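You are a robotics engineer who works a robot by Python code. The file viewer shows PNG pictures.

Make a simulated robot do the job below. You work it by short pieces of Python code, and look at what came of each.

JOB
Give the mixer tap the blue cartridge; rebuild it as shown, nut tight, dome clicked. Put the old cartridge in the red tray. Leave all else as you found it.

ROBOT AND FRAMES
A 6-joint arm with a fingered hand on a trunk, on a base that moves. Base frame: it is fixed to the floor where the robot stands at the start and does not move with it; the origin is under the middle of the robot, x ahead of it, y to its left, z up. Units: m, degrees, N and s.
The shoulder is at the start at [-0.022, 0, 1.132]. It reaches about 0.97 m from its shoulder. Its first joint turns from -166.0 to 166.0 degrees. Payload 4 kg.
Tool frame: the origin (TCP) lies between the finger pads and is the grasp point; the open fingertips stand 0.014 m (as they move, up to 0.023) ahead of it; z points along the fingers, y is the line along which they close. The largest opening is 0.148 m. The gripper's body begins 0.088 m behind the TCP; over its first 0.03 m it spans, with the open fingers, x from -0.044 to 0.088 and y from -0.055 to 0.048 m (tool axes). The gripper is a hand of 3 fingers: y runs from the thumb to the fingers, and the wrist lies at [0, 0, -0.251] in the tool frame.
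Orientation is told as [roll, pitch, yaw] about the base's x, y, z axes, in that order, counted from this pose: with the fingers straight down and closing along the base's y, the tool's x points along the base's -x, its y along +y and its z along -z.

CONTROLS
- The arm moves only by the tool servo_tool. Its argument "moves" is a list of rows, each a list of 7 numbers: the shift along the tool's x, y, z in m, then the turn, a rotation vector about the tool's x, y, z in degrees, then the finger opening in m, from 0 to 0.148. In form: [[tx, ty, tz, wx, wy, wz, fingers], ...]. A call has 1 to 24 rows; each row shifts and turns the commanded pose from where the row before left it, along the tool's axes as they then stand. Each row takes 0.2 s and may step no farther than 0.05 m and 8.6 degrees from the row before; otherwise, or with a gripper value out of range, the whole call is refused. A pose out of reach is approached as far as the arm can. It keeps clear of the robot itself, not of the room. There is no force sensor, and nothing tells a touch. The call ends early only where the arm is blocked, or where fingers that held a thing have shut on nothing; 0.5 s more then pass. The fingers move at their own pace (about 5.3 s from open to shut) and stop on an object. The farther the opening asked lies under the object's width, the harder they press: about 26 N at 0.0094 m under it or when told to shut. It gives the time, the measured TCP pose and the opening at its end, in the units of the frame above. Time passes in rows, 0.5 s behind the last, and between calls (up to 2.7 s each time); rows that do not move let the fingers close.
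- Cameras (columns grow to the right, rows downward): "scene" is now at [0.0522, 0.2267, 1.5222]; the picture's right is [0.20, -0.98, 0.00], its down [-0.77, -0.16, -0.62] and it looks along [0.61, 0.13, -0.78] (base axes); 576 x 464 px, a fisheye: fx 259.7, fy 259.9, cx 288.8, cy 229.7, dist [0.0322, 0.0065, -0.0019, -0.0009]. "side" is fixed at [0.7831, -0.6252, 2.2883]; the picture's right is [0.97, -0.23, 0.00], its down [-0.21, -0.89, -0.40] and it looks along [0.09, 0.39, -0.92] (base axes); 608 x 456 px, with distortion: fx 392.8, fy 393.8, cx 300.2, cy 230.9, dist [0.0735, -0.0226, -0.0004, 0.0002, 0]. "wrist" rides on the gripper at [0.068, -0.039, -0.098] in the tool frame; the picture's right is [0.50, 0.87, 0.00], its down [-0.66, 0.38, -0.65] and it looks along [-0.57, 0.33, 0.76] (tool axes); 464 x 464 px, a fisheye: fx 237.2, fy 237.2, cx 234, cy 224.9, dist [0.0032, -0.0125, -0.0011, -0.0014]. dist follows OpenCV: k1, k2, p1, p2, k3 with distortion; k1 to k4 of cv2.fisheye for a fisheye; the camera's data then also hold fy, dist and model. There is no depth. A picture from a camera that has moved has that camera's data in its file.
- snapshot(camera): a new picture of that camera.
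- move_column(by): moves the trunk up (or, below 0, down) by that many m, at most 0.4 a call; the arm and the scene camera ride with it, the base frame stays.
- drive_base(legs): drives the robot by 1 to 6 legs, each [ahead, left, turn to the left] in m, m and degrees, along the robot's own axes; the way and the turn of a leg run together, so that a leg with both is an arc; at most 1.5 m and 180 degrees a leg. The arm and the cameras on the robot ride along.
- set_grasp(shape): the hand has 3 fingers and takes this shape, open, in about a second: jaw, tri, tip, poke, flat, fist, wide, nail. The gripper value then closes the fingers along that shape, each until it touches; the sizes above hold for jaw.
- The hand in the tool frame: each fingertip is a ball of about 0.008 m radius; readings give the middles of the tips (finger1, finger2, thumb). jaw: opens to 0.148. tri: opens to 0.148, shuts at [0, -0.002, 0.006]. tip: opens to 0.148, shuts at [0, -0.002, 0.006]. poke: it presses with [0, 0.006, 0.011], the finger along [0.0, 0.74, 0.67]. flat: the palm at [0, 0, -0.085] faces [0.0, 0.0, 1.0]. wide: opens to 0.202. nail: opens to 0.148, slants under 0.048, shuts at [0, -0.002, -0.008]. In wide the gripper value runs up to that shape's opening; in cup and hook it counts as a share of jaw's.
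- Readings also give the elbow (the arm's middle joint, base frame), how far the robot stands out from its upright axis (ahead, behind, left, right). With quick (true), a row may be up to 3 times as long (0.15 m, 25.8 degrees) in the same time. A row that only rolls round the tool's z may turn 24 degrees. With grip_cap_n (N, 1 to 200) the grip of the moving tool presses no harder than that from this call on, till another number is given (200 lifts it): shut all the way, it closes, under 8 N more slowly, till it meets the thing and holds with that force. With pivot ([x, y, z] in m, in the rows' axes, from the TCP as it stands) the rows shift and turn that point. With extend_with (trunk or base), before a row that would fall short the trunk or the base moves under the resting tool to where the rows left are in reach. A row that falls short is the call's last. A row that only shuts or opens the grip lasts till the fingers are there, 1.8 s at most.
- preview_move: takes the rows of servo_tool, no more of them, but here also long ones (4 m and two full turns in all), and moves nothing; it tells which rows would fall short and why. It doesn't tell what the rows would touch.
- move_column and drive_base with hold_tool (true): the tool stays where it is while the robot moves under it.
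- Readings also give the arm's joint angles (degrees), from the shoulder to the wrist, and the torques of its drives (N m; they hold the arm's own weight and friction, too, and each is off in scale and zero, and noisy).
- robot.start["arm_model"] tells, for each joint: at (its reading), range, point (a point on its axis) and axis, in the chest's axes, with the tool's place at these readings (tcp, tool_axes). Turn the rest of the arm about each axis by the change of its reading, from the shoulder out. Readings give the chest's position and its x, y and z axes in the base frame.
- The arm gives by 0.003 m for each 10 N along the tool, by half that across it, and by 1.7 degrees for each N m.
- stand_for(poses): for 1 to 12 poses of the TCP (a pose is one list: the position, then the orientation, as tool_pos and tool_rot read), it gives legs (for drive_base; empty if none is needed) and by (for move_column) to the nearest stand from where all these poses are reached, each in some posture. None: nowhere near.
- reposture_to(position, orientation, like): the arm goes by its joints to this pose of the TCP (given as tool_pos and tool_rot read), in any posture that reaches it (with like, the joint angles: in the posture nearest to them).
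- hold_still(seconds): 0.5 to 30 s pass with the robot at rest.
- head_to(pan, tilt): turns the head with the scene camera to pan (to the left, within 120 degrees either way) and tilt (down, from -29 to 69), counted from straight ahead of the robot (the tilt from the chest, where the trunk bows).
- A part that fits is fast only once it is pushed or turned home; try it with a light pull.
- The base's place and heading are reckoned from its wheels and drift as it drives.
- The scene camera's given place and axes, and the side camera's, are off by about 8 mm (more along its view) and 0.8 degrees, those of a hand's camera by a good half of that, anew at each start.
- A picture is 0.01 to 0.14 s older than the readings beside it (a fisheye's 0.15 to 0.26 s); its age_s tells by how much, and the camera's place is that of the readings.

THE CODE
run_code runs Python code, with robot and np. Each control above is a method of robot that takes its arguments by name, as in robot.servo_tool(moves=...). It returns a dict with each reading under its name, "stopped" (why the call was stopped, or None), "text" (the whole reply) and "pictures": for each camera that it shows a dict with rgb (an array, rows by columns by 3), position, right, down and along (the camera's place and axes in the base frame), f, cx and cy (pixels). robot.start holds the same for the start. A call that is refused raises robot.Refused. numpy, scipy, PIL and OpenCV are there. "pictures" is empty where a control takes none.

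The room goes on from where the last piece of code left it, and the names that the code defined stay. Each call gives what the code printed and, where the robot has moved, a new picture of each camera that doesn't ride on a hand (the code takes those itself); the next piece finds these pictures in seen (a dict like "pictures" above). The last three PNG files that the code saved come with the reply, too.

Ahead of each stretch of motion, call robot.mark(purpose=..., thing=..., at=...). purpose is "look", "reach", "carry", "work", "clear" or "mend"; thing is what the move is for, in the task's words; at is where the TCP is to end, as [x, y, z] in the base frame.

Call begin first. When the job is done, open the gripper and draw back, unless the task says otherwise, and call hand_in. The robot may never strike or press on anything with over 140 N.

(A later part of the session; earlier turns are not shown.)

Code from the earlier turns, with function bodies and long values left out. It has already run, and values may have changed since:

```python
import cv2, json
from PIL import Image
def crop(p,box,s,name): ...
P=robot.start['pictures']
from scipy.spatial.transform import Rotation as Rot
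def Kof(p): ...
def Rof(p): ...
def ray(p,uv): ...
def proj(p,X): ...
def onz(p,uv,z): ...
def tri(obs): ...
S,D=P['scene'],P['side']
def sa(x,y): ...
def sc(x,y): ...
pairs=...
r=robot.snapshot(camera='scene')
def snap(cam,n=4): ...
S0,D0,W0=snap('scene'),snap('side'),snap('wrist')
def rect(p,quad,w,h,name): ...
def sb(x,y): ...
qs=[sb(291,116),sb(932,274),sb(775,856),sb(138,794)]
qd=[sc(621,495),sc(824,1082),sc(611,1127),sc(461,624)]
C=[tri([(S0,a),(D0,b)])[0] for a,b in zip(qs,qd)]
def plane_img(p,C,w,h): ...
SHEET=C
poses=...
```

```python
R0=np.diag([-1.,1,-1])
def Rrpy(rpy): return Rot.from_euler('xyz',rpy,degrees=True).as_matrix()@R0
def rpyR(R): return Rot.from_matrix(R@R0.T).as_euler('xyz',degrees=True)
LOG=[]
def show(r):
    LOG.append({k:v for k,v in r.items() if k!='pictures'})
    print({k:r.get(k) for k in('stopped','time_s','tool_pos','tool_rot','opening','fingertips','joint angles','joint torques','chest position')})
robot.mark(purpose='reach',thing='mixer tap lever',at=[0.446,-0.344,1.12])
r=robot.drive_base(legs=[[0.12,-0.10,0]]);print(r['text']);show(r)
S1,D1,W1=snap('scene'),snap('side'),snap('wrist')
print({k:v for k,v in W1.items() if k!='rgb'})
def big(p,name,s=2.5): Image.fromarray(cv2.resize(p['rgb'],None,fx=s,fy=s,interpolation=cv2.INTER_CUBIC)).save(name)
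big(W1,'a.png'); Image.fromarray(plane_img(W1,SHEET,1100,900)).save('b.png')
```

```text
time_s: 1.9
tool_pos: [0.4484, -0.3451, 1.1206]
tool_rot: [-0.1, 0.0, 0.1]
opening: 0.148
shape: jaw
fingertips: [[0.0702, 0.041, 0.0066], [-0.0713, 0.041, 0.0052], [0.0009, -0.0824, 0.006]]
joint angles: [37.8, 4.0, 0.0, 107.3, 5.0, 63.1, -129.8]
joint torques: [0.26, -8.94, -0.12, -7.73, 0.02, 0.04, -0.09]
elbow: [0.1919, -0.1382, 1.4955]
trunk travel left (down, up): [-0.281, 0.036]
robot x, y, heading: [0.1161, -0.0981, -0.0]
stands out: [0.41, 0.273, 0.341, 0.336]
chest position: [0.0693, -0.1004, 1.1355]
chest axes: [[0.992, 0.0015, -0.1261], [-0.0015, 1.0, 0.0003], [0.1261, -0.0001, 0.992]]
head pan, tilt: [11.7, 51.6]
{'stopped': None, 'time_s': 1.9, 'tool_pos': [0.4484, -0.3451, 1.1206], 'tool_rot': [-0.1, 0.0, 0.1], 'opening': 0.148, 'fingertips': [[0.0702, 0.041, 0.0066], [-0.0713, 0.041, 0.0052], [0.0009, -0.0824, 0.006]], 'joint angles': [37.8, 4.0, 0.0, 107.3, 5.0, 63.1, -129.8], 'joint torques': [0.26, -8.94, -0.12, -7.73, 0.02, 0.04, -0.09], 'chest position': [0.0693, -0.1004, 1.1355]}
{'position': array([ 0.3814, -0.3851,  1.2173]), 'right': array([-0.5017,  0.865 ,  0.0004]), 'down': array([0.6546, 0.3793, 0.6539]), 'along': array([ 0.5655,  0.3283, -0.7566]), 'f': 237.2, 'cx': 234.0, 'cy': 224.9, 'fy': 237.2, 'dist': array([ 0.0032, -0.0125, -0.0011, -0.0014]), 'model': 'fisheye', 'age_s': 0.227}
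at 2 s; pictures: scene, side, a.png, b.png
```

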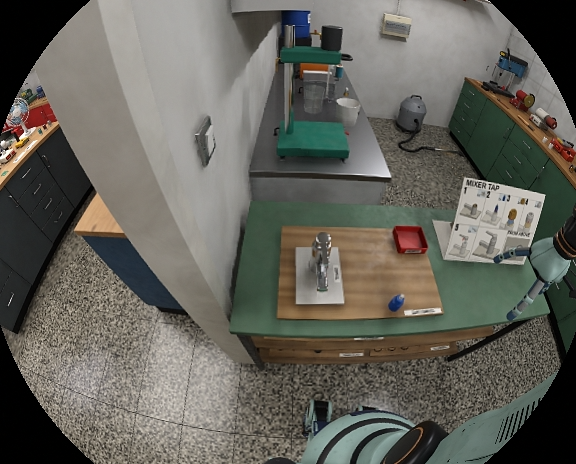

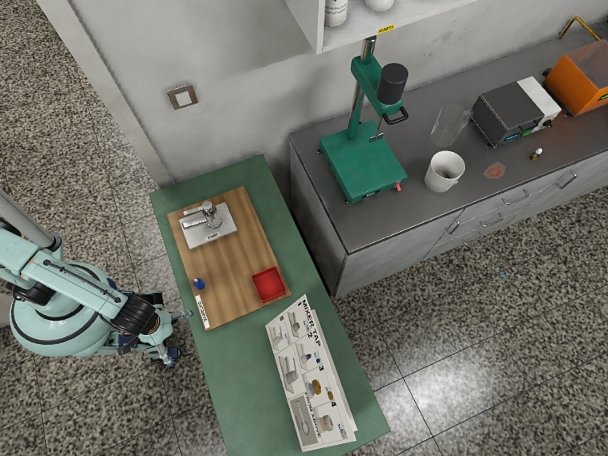

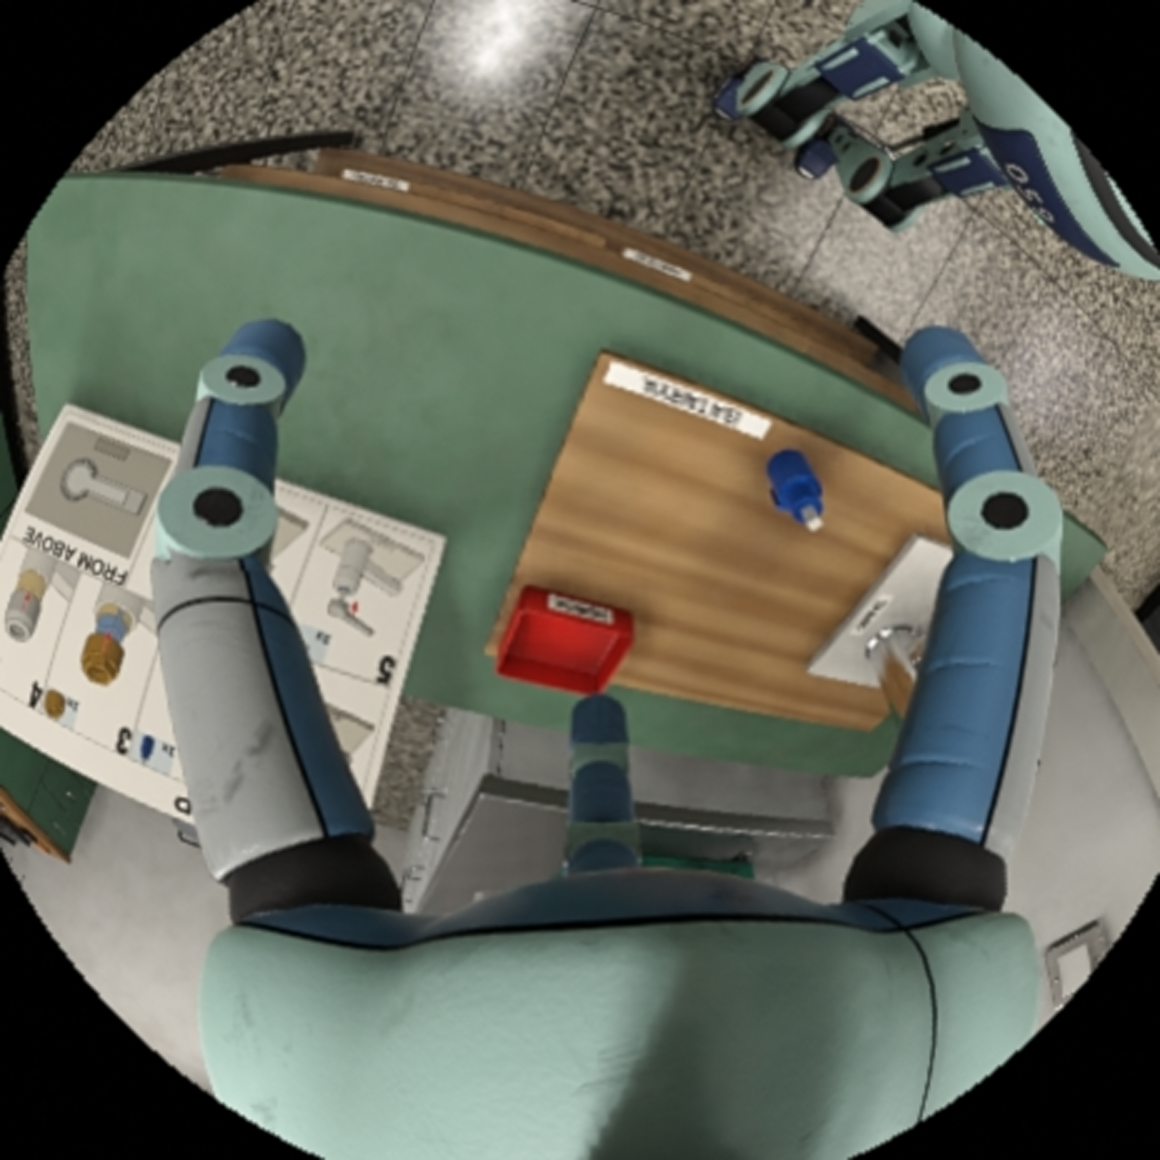

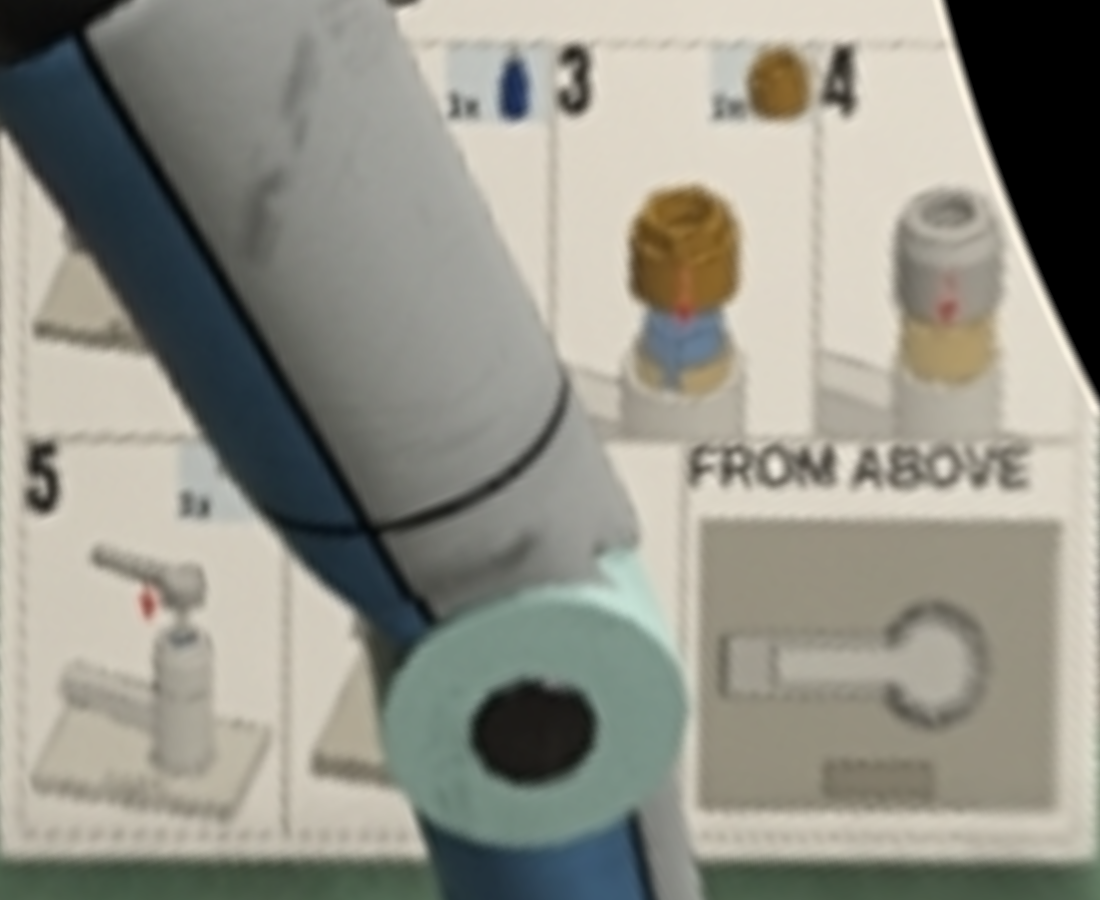

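```python
CP=np.array(r['tool_pos']);CR=Rrpy(r['tool_rot']);CO=0.148
def mkrows(wps,step=0.04,ang=8.0,roll=20.0):
    """wps: (pos, yaw or R, opening[, step])"""
    p,R,o=CP.copy(),CR.copy(),CO; rows=[]
    for w in wps:
        q=np.array(w[0],float) if w[0] is not None else p.copy()
        Rq=R.copy() if w[1] is None else (Rrpy([0,0,w[1]]) if np.ndim(w[1])==0 else np.array(w[1]))
        oq=o if w[2] is None else w[2]; st=w[3] if len(w)>3 else step
        rv=Rot.from_matrix(R.T@Rq).as_rotvec(degrees=True); d=np.linalg.norm(q-p)
        pure=d<1e-9 and np.hypot(rv[0],rv[1])<1e-6
        n=max(1,int(np.ceil(d/st-1e-9)),int(np.ceil(np.linalg.norm(rv)/(roll if pure else ang)-1e-9)))
        p0,o0=p.copy(),o
        for i in range(1,n+1):
            pn=p0+(q-p0)*i/n; t=R.T@(pn-p)
            rows.append([float(x) for x in (*t,*(rv/n),o0+(oq-o0)*i/n)])
            R=R@Rot.from_rotvec(rv/n,degrees=True).as_matrix(); p=pn
        o=oq
    return rows
def run(rows,**kw):
    global CP,CR,CO,last
    for i in range(0,len(rows),24):
        ch=rows[i:i+24]
        r=robot.servo_tool(moves=ch,**kw)
        for w in ch:
            CP=CP+CR@np.array(w[:3]); CR=CR@Rot.from_rotvec(w[3:6],degrees=True).as_matrix(); CO=w[6]
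        last=r
        if r['stopped']: print('STOPPED',r['text']); break
    show(r); LOG[-1]['CP']=CP.copy(); LOG[-1]['CR']=CR.copy()
    print(' cmd',CP,rpyR(CR).round(2),'meas-cmd mm',((np.array(r['tool_pos'])-CP)*1000).round(1))
    return r
def go(wps,step=0.04,ang=8.0,roll=20.0,**kw): return run(mkrows(wps,step,ang,roll),**kw)
WS={0:W0,1:W1}
def wsnap(n=4):
    p=snap('wrist',n); p['CP']=CP.copy(); p['CR']=CR.copy(); p['read']=LOG[-1]; k=max(WS)+1; WS[k]=p
    R=Rrpy(LOG[-1]['tool_rot'])
    print(' wrist',k,'cam in tool',R.T@(p['position']-LOG[-1]['tool_pos']),'cam in cmd',CR.T@(p['position']-CP)); return p
robot.mark(purpose='reach',thing='mixer tap lever',at=[0.60,0.124,1.03])
r=go([([0.525,-0.11,1.04],-8,0.12)]); print(r['text'], r['pictures'].keys())
W=wsnap(); big(W,'a.png')
```

```text
{'stopped': None, 'time_s': 3.7, 'tool_pos': [0.5254, -0.1091, 1.0415], 'tool_rot': [-0.4, 0.2, -8.1], 'opening': 0.1131, 'fingertips': [[0.058, 0.0328, 0.0063], [-0.0571, 0.033, 0.006], [-0.0007, -0.0671, 0.0062]], 'joint angles': [1.1, 8.5, 0.0, 114.0, -0.3, 50.5, -82.7], 'joint torques': [-0.46, -10.34, 0.79, -6.93, -0.04, 0.02, -0.07], 'chest position': [0.0691, -0.1002, 1.1354]}
 cmd [ 0.525 -0.11   1.04 ] [ 0.  0. -8.] meas-cmd mm [0.4 0.9 1.5]
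time_s: 3.7
tool_pos: [0.5254, -0.1091, 1.0415]
tool_rot: [-0.4, 0.2, -8.1]
opening: 0.1131
shape: jaw
fingertips: [[0.058, 0.0328, 0.0063], [-0.0571, 0.033, 0.006], [-0.0007, -0.0671, 0.0062]]
joint angles: [1.1, 8.5, 0.0, 114.0, -0.3, 50.5, -82.7]
joint torques: [-0.46, -10.34, 0.79, -6.93, -0.04, 0.02, -0.07]
elbow: [0.2339, -0.1049, 1.4812]
joints allow a turn about the tool's z of: [250.0, -90.0]
trunk travel left (down, up): [-0.281, 0.036]
robot x, y, heading: [0.1164, -0.0983, -0.0]
stands out: [0.484, 0.273, 0.341, 0.26]
chest position: [0.0691, -0.1002, 1.1354]
chest axes: [[0.9921, 0.0014, -0.1256], [-0.0014, 1.0, -0.0001], [0.1256, 0.0003, 0.9921]]
head pan, tilt: [11.7, 51.6] dict_keys([])
 wrist 2 cam in tool [ 0.0678 -0.0399 -0.096 ] cam in cmd [ 0.0672 -0.0381 -0.098 ]
at 4 s; pictures: scene, side, a.png
```

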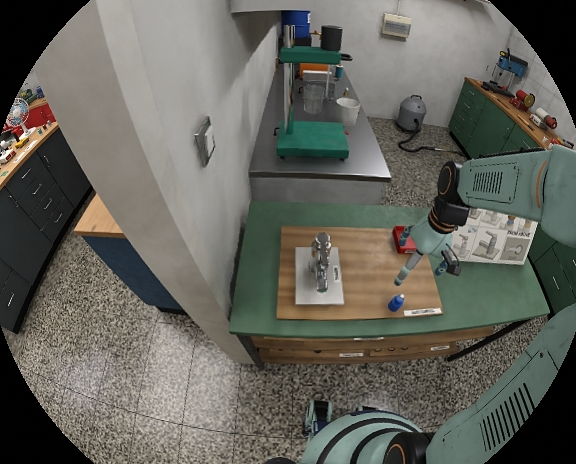

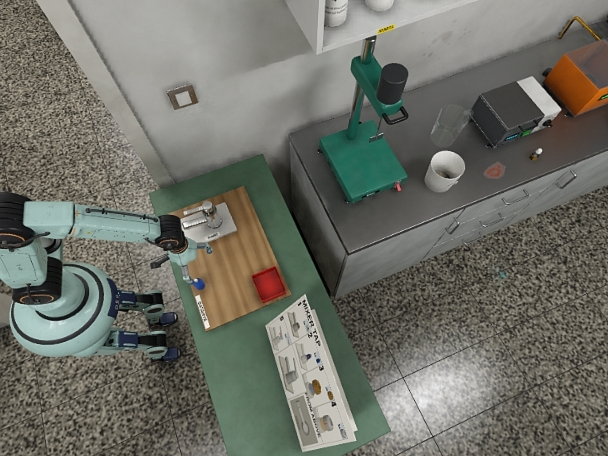

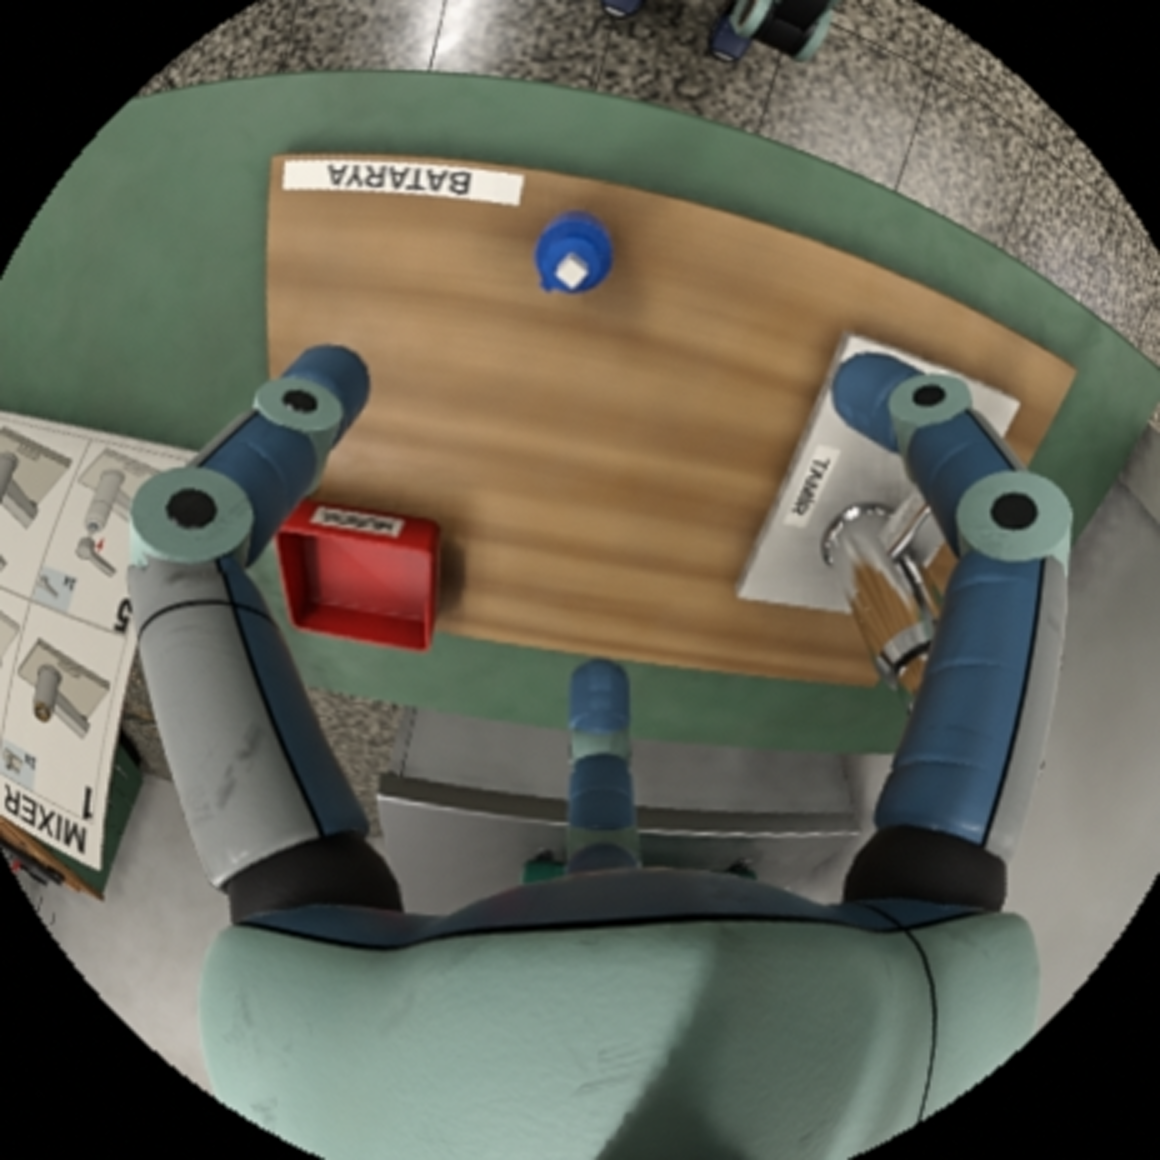

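```python
crop(WS[2],(205,76,255,126),18,'b.png')
r=go([([0.572,0.04,1.03],-15,0.10)])
W=wsnap(); big(W,'a.png')
```

```text
{'stopped': None, 'time_s': 5.2, 'tool_pos': [0.5713, 0.0409, 1.0308], 'tool_rot': [-0.3, 0.1, -15.3], 'opening': 0.0938, 'fingertips': [[0.0442, 0.0242, 0.0066], [-0.0435, 0.0255, 0.0058], [0.0002, -0.055, 0.0061]], 'joint angles': [-17.5, 18.2, 0.0, 101.1, -3.0, 54.0, -55.5], 'joint torques': [-0.95, -12.18, 0.43, -7.06, 0.09, -0.06, -0.15], 'chest position': [0.0691, -0.1004, 1.1354]}
 cmd [0.572 0.04  1.03 ] [  0.   0. -15.] meas-cmd mm [-0.7  0.9  0.8]
 wrist 3 cam in tool [ 0.0667 -0.0402 -0.0964] cam in cmd [ 0.0676 -0.0386 -0.0975]
at 5 s; pictures: scene, side, b.png, a.png
```

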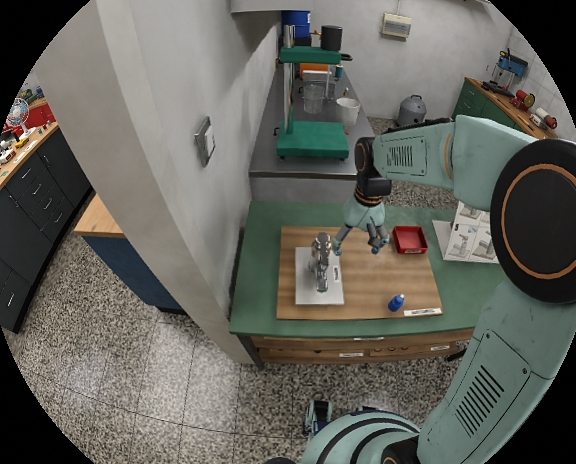

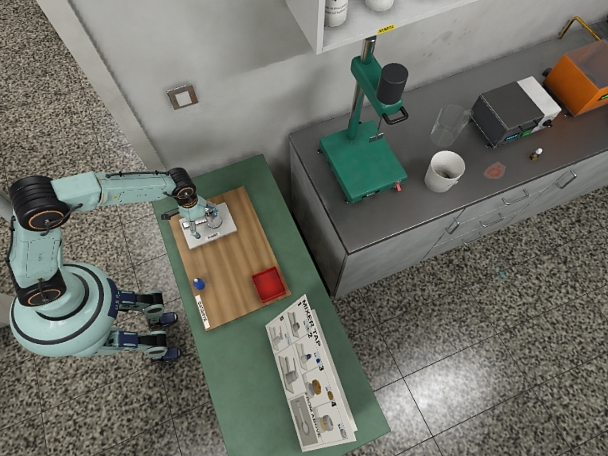

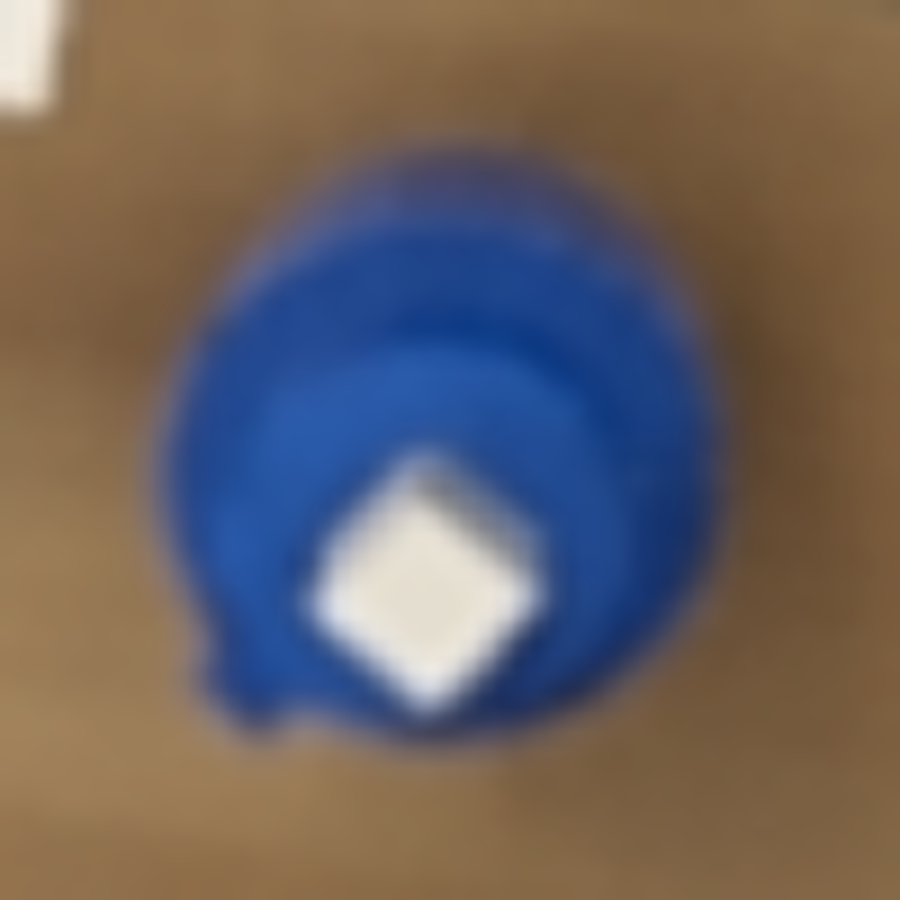

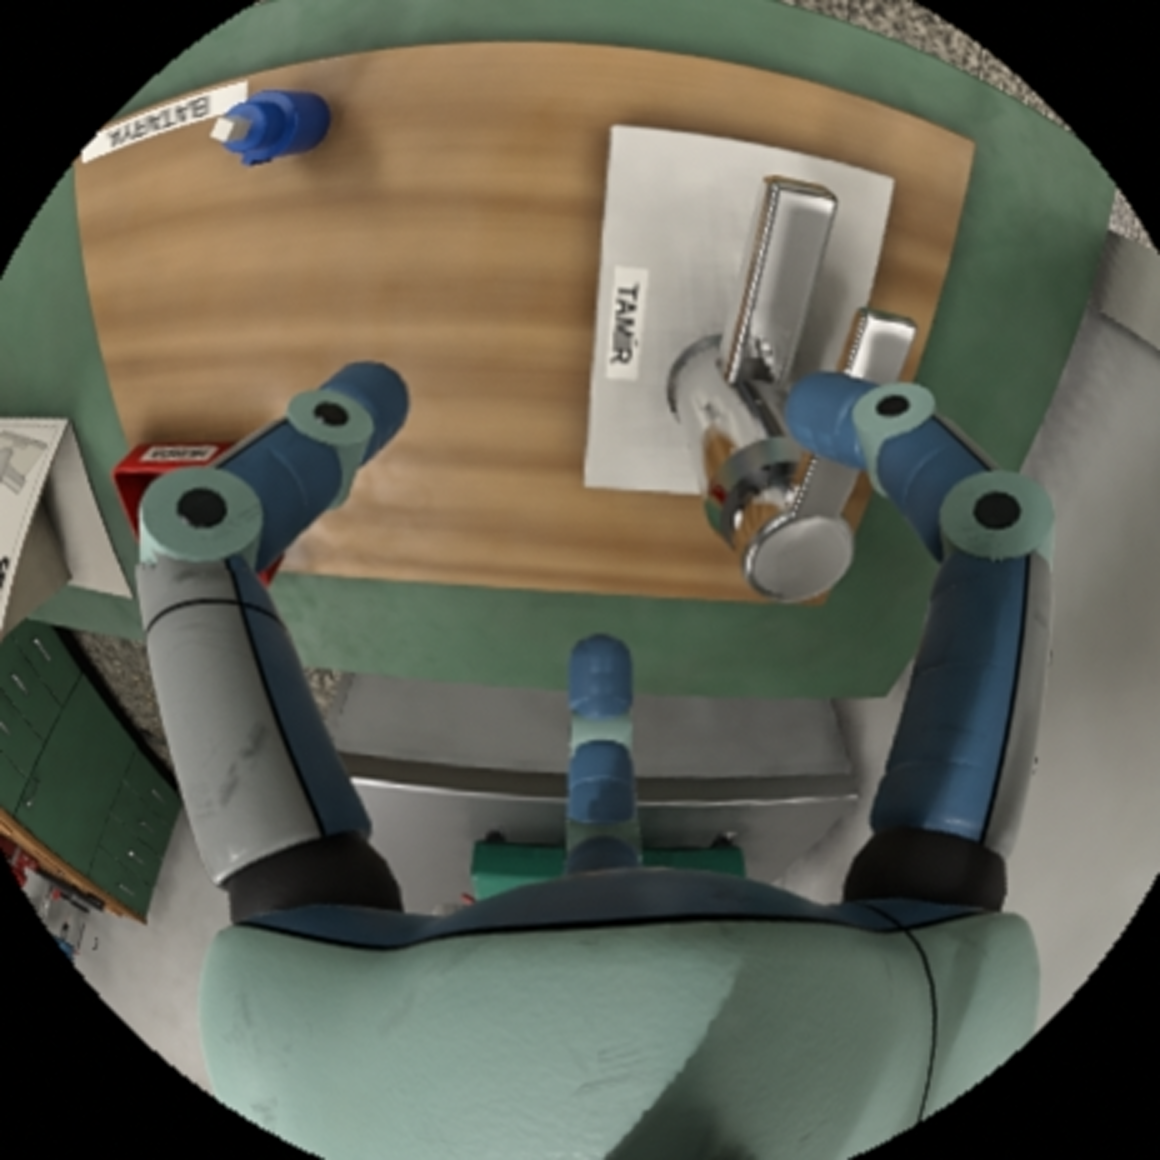

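```python
def b(x,y): return ((x+.5)/2.5-.5,(y+.5)/2.5-.5)
obs={'plate FR':[(1,b(917,536)),(2,b(848,335)),(3,b(612,126))],
'plate BR':[(1,b(809,669)),(2,b(739,597)),(3,b(585,486))],
'plate FL':[(2,b(1020,403)),(3,b(894,180))],
'board FL':[(2,b(1075,371)),(3,b(974,144))],
'board FR':[(1,b(601,352)),(2,b(274,156))],
'stem':[(1,b(815,524)),(2,b(572,272)),(3,b(222,130))]}
for k,o in obs.items(): print(k,*tri([(WS[i],uv) for i,uv in o]))
for z in(0.96,0.97,0.98,0.99): print(z,onz(WS[3],b(800,558),z),onz(WS[3],b(888,316),z+.006))
crop(S1,(290,222,350,310),12,'a.png')
crop(WS[3],(255,110,375,250),8,'b.png')
```

```text
plate FR [0.4865 0.03   0.8341] [array([0.8, 0.2]), array([-1.6, -0.7]), array([0.5, 0.6])]
plate BR [0.6806 0.0696 0.8365] [array([0.1, 1.5]), array([-1.4, -1.9]), array([ 1.2, -0.5])]
plate FL [0.459  0.1631 0.8456] [array([-0.5,  0.4]), array([ 0.6, -0.6])]
board FL [0.4122 0.2079 0.8305] [array([-0.4,  0.2]), array([ 0.4, -0.3])]
board FR [ 0.5047 -0.3004  0.8157] [array([ 0.3, -0.3]), array([-0.2,  0.5])]
stem [ 0.506  -0.1246  0.8994] [array([0.6, 0. ]), array([-1.6,  0.3]), array([ 0.8, -0.2])]
0.96 [0.6127 0.1362 0.96  ] [0.5147 0.1176 0.966 ]
0.97 [0.6058 0.1293 0.97  ] [0.5136 0.1116 0.976 ]
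0.98 [0.5989 0.1224 0.98  ] [0.5125 0.1055 0.986 ]
0.99 [0.5919 0.1154 0.99  ] [0.5113 0.0995 0.996 ]
at 5 s; pictures: a.png, b.png
```

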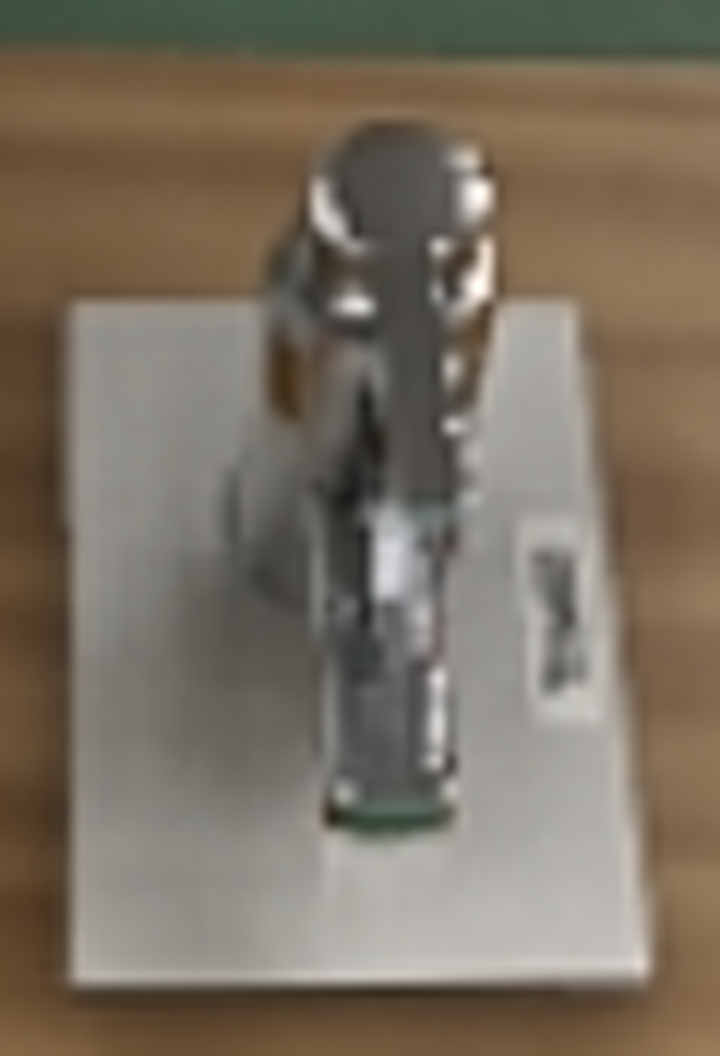

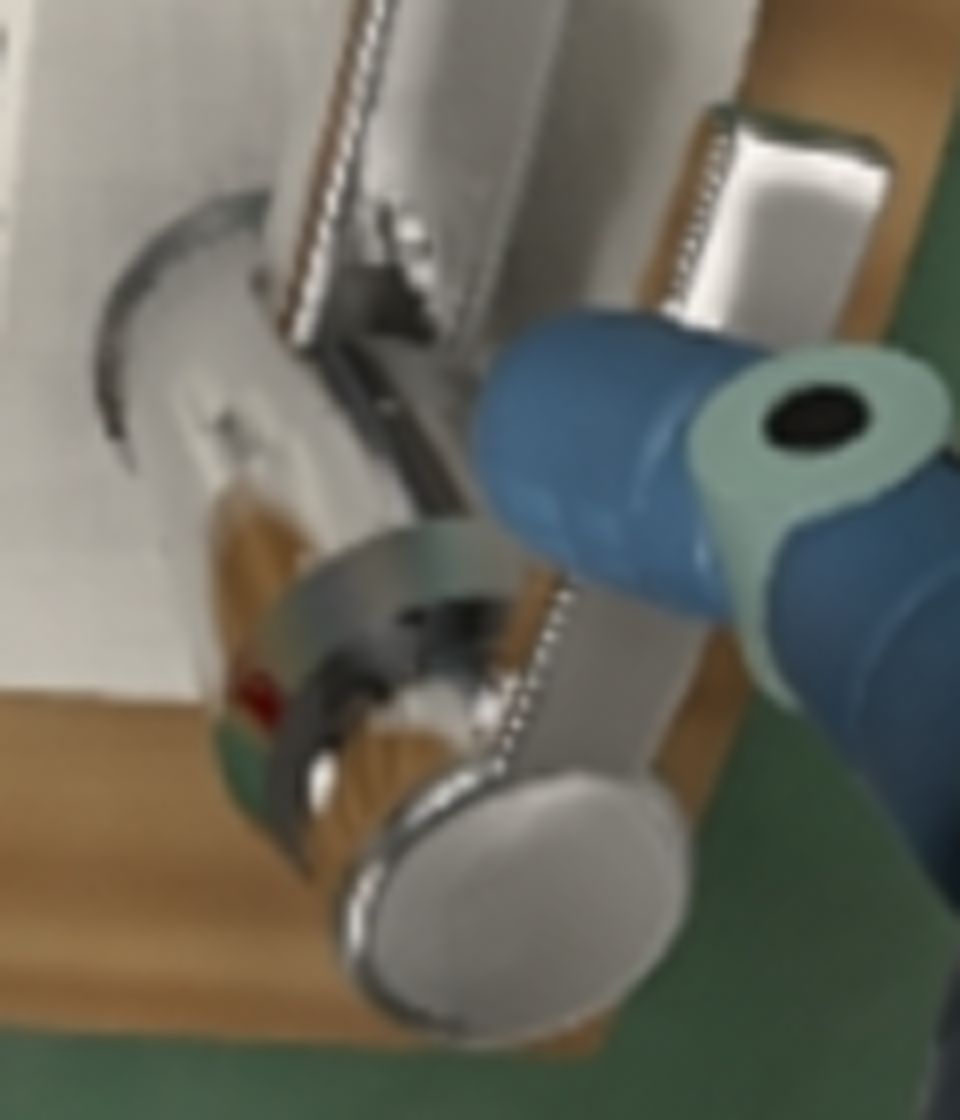

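```python
W=snap('wrist')
print({k:v for k,v in W.items() if k in('position','right','down','along','age_s')})
print({k:v for k,v in WS[3].items() if k in('position','right','down','along','age_s')})
def gray(p): return cv2.cvtColor(p['rgb'],cv2.COLOR_RGB2GRAY)
pts=np.float32([b(612,126),b(585,486),b(894,180),b(974,144),b(222,130),b(800,598),b(892,405),b(332,413)]).reshape(-1,1,2)
q,st,e=cv2.calcOpticalFlowPyrLK(gray(WS[3]),gray(W),pts,None,winSize=(15,15))
print((q-pts).reshape(-1,2))
for k in WS:
    p=WS[k]; rd=p.get('read',robot.start if k==0 else LOG[0]); R=Rrpy(rd['tool_rot'])
    print(k,R.T@(p['position']-rd['tool_pos']),(R.T@Rof(p)).T.ravel())
```

```text
{'position': array([0.4967, 0.0202, 1.1275]), 'right': array([-0.2546,  0.967 , -0.0014]), 'down': array([0.7322, 0.1938, 0.6529]), 'along': array([ 0.6316,  0.1653, -0.7574]), 'age_s': 0.251}
{'position': array([0.4967, 0.0202, 1.1275]), 'right': array([-0.2546,  0.967 , -0.0014]), 'down': array([0.7322, 0.1938, 0.6529]), 'along': array([ 0.6316,  0.1653, -0.7574]), 'age_s': 0.251}
[[-0.0231 -0.0237]
 [-0.0306  0.0266]
 [ 0.0268  0.0007]
 [ 0.0381 -0.017 ]
 [ 0.0036  0.0174]
 [-0.2332  0.1123]
 [ 0.0008 -0.0003]
 [ 0.0038  0.0011]]
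0 [ 0.0669 -0.0408 -0.0967] [ 0.4989  0.8667 -0.0005 -0.6553  0.3769 -0.6547 -0.5672  0.327   0.7559]
1 [ 0.0671 -0.0401 -0.0966] [ 0.5002  0.8659 -0.0019 -0.6553  0.377  -0.6546 -0.5661  0.3286  0.756 ]
2 [ 0.0678 -0.0399 -0.096 ] [ 0.501   0.8654 -0.0046 -0.6523  0.3741 -0.6591 -0.5688  0.3333  0.752 ]
3 [ 0.0667 -0.0402 -0.0964] [ 0.5007  0.8655 -0.0023 -0.654   0.3767 -0.656  -0.5669  0.3301  0.7547]
at 5 s; pictures: none, as the robot has not moved
```

```python
r=go([([0.597,0.121,1.025],-19,0.075)])
W=wsnap(); big(W,'a.png')
```

```text
{'stopped': None, 'time_s': 6.4, 'tool_pos': [0.5965, 0.1217, 1.0248], 'tool_rot': [0.0, -0.1, -19.0], 'opening': 0.0694, 'fingertips': [[0.0363, 0.0194, 0.0058], [-0.0358, 0.0202, 0.0047], [0.0002, -0.0421, 0.0052]], 'joint angles': [-24.9, 25.7, 0.0, 89.8, -3.6, 57.8, -44.3], 'joint torques': [-1.7, -14.52, 0.13, -7.31, 0.07, -0.07, -0.09], 'chest position': [0.069, -0.1003, 1.1354]}
 cmd [0.597 0.121 1.025] [  0.   0. -19.] meas-cmd mm [-0.5  0.7 -0.2]
 wrist 4 cam in tool [ 0.0674 -0.0384 -0.0978] cam in cmd [ 0.0683 -0.0379 -0.0975]
at 6 s; pictures: scene, side, a.png
```

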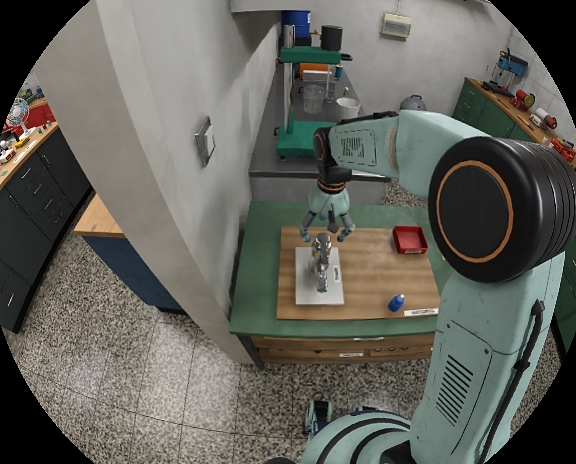

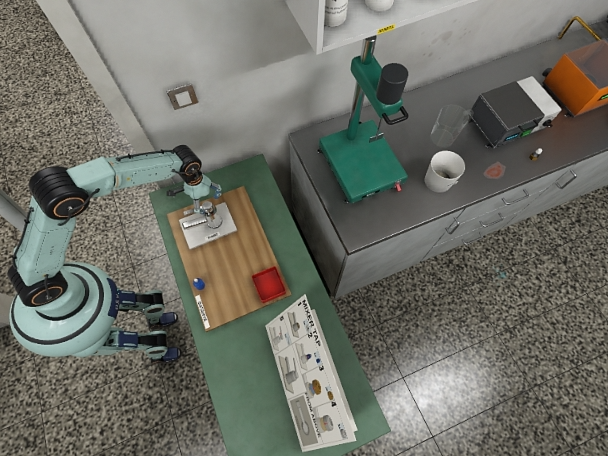

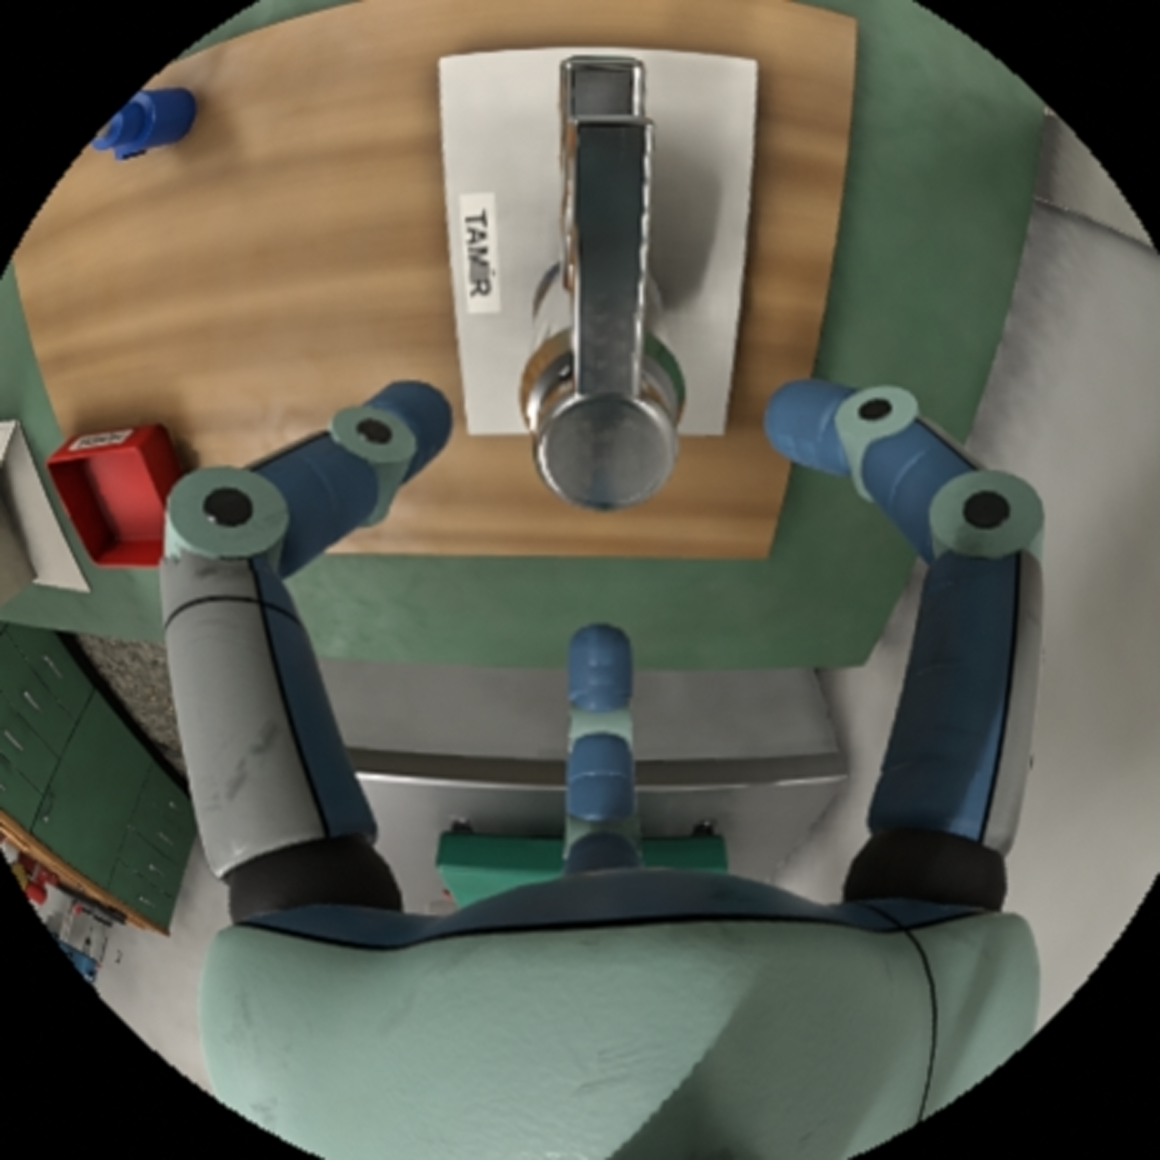

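```python
from scipy.optimize import least_squares
from scipy.ndimage import map_coordinates, gaussian_filter
sp=0.6546;cp_=np.sqrt(1-sp*sp);c30=np.sqrt(3)/2
MR=np.array([[.5,c30,0],[-cp_*c30,cp_*.5,-sp],[-sp*c30,sp*.5,cp_]]).T; MP=np.array([0.0678,-0.0391,-0.0976])
def orth(R): return Rot.from_matrix(R).as_matrix()
def toolpose(p):
    R=orth(Rof(p))@MR.T; return p['position']-R@MP,R
def mkcam(p,cal,T=None,dv=None):
    t,R=toolpose(p) if T is None else T
    if dv is not None: t=t+dv[:3]; R=Rot.from_rotvec(dv[3:]).as_matrix()@R
    Rc=R@MR@Rot.from_rotvec(cal[3:6]).as_matrix()
    q=dict(p); q.update(position=t+R@(MP+cal[:3]),right=Rc[:,0],down=Rc[:,1],along=Rc[:,2],f=237.2*(1+cal[6]),fy=237.2*(1+cal[6]),cx=234+cal[7],cy=224.9+cal[8],dist=np.array([0.0032+cal[9],-0.0125,-0.0011,-0.0014]))
    return q
ID=(np.zeros(3),np.eye(3))
def rectc(q):
    x,y,z,a,w,h=q; e=np.array([np.cos(a),np.sin(a),0]);f=np.array([-np.sin(a),np.cos(a),0]);c=np.array([x,y,z])
    return {'FL':c-e*w/2+f*h/2,'FR':c-e*w/2-f*h/2,'BR':c+e*w/2-f*h/2,'BL':c+e*w/2+f*h/2}
man=[(0,'p','FR',b(760,580)),(0,'p','FL',b(876,614)),(0,'p','BR',b(672,705)),(0,'b','FL',b(925,590)),(0,'b','FR',b(414,424)),
(1,'p','FR',b(917,536)),(2,'p','FR',b(848,335)),(3,'p','FR',b(612,126)),(1,'p','BR',b(809,669)),(2,'p','BR',b(739,597)),(3,'p','BR',b(585,486)),
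(2,'p','FL',b(1020,403)),(3,'p','FL',b(894,180)),(2,'b','FL',b(1075,371)),(3,'b','FL',b(974,144)),(1,'b','FR',b(601,352)),(2,'b','FR',b(274,156)),(1,'b','BR',b(485,655)),(1,'b','BL',b(872,730)),(3,'b','BL',b(823,604)),
(4,'p','FR',b(439,59)),(4,'p','FL',b(757,60)),(4,'p','BR',b(467,434)),(4,'p','BL',b(724,434)),(4,'b','FL',b(857,19)),(4,'b','BL',b(769,557))]
def tips_of(k):
    rd=WS[k].get('read',LOG[0]); return np.array(rd['fingertips'])
cal_sd=np.array([.005,.005,.005,.012,.012,.012,.004,1.0,1.0,.002])
def vsd(k): return np.array([.005,.005,.0003,.001,.001,.006]) if k==0 else np.array([.0003]*3+[.0007]*3)
keys=list(WS)
def unpack(x): return x[:10],{'b':x[10:16],'p':x[16:22]},{k:x[22+6*i:28+6*i] for i,k in enumerate(keys)}
def res0(x):
    cal,rc,dv=unpack(x); cams={k:mkcam(WS[k],cal,dv=dv[k]) for k in keys}
    o=[cal/cal_sd]+[dv[k]/vsd(k) for k in keys]
    for k,n,c,uv in man: o.append((proj(cams[k],rectc(rc[n])[c])-uv)/0.4)
    return np.concatenate(o)
x0=np.r_[np.zeros(10),[0.62,-0.015,0.81,0.17,0.34,0.52],[0.57,0.118,0.825,0.19,0.2,0.14],np.zeros(6*len(keys))]
s=least_squares(res0,x0,x_scale='jac');X0=s.x
cal,rc,dv=unpack(s.x);print(cal,np.degrees(cal[3:6]));print(rc);print(dv);print(np.sqrt(np.mean(s.fun**2)))
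for k in keys: 
    t,R=toolpose(WS[k]); print(k,t,rpyR(R).round(2))
def overlay(p,curves,name,box=(0,0,464,464),s=2.5,r=1):
    im=crop(p,box,s,name).copy()
    for i,c in enumerate(curves):
        uv=(np.array(c).reshape(-1,2)-box[:2]+.5)*s-.5
        col=[(255,0,0),(0,255,0),(255,255,0),(255,0,255),(0,255,255)][i%5]
        for u in uv:
            if np.all(np.abs(u)<5000): cv2.circle(im,(int(round(u[0])),int(round(u[1]))),r,col,-1)
    Image.fromarray(im).save(name); return im
def ball(cam,c,rad,n=60):
    d=c-cam['position'];L=np.linalg.norm(d);d=d/L;a=np.cross(cam['down'],d);a/=np.linalg.norm(a);e=np.cross(d,a)
    t=np.linspace(0,2*np.pi,n,endpoint=False)[:,None];al=np.arcsin(rad/L)
    return proj(cam,cam['position']+d*np.cos(al)+np.sin(al)*(a*np.cos(t)+e*np.sin(t)))
c4=mkcam(WS[4],cal,ID)
overlay(WS[4],[ball(c4,t,0.008) for t in tips_of(4)],'a.png',(120,120,380,320),4.5);
```

```text
[-0.0033 -0.0012  0.0006  0.0001  0.0025 -0.001  -0.003   1.125  -0.6279
  0.0001] [ 0.0085  0.1439 -0.0589]
{'b': array([ 0.6294, -0.0129,  0.8195,  0.1807,  0.3433,  0.5253]), 'p': array([0.5746, 0.1187, 0.8339, 0.1992, 0.2015, 0.1427])}
{0: array([ 0.0009, -0.0017,  0.0003,  0.001 , -0.0007,  0.0069]), 1: array([-0.0001,  0.0002,  0.0001,  0.0006,  0.0002, -0.0003]), 2: array([ 0.0001, -0.0008, -0.0007, -0.0017,  0.    ,  0.0001]), 3: array([ 0.0002,  0.0013,  0.0003,  0.0017,  0.    , -0.0002]), 4: array([-0.0002, -0.0008, -0.0001, -0.0009,  0.0003,  0.0003])}
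1.3468396031541199
0 [ 0.3267 -0.2458  1.1194] [-0.07  0.01 -0.07]
1 [ 0.449  -0.3459  1.1196] [-0.01  0.06  0.11]
2 [ 0.5256 -0.1091  1.0404] [ 0.    0.03 -8.03]
3 [0.5722 0.0399 1.0297] [ -0.13   0.07 -15.25]
4 [0.5969 0.1223 1.0249] [ -0.05  -0.01 -18.91]
at 6 s; pictures: a.png
```

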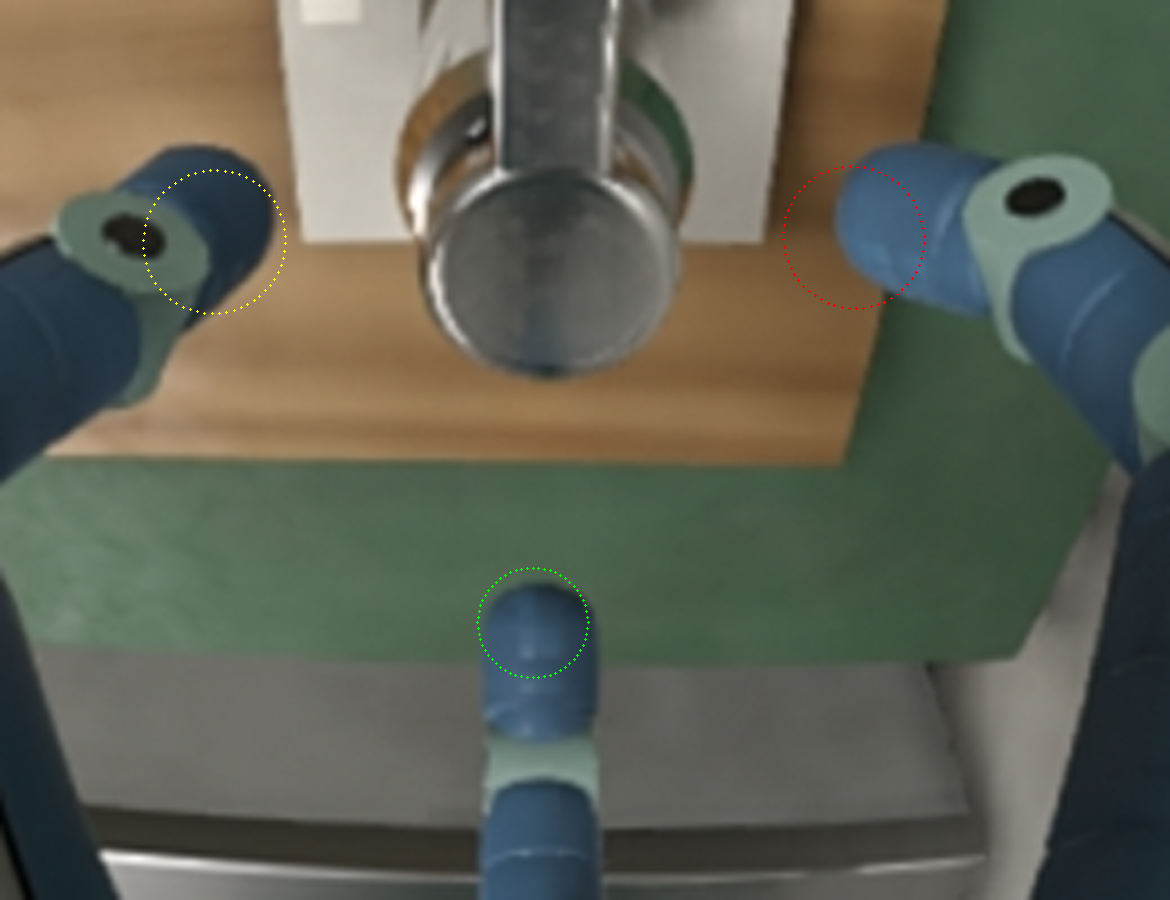

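```python
Wa=snap('wrist')
r=robot.hold_still(seconds=0.5);show(r)
W=wsnap()
pts=np.float32([b(439,59),b(757,60),b(467,434),b(724,434),b(769,557),b(605,508),b(375,431),b(874,409)]).reshape(-1,1,2)
for w in(Wa,W):
    q,st,e=cv2.calcOpticalFlowPyrLK(gray(WS[4]),gray(w),pts,None,winSize=(15,15))
    print((q-pts).reshape(-1,2),w['age_s'],toolpose(w)[0])
```

```text
{'stopped': None, 'time_s': 6.9, 'tool_pos': [0.5965, 0.1215, 1.0248], 'tool_rot': [0.2, -0.2, -18.9], 'opening': 0.0746, 'fingertips': [[0.0388, 0.0229, 0.0062], [-0.0388, 0.023, 0.0056], [0.0004, -0.0458, 0.0054]], 'joint angles': [-24.9, 25.6, 0.0, 90.0, -3.5, 57.6, -44.4], 'joint torques': [-1.69, -14.32, 0.25, -7.32, 0.07, -0.06, -0.17], 'chest position': [0.069, -0.1004, 1.1354]}
 wrist 5 cam in tool [ 0.0663 -0.0387 -0.0969] cam in cmd [ 0.0672 -0.0388 -0.0963]
[[ 0.1314  0.0636]
 [-0.0974  0.0299]
 [ 0.1741 -0.1435]
 [-0.1766 -0.082 ]
 [-0.1249 -0.5291]
 [ 0.3454  0.2773]
 [ 0.0052 -0.0005]
 [ 0.0034  0.0094]] 0.248 [0.5969 0.1223 1.0249]
[[-4.1319 -1.7595]
 [-4.3426 -3.0894]
 [ 2.5878 -2.2647]
 [-3.4514 -2.4117]
 [-2.2319 -3.3919]
 [-1.0982 -2.5941]
 [ 3.0156  1.6478]
 [-4.7087  2.0933]] 0.256 [0.5978 0.1214 1.0239]
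at 7 s; pictures: scene, side
```

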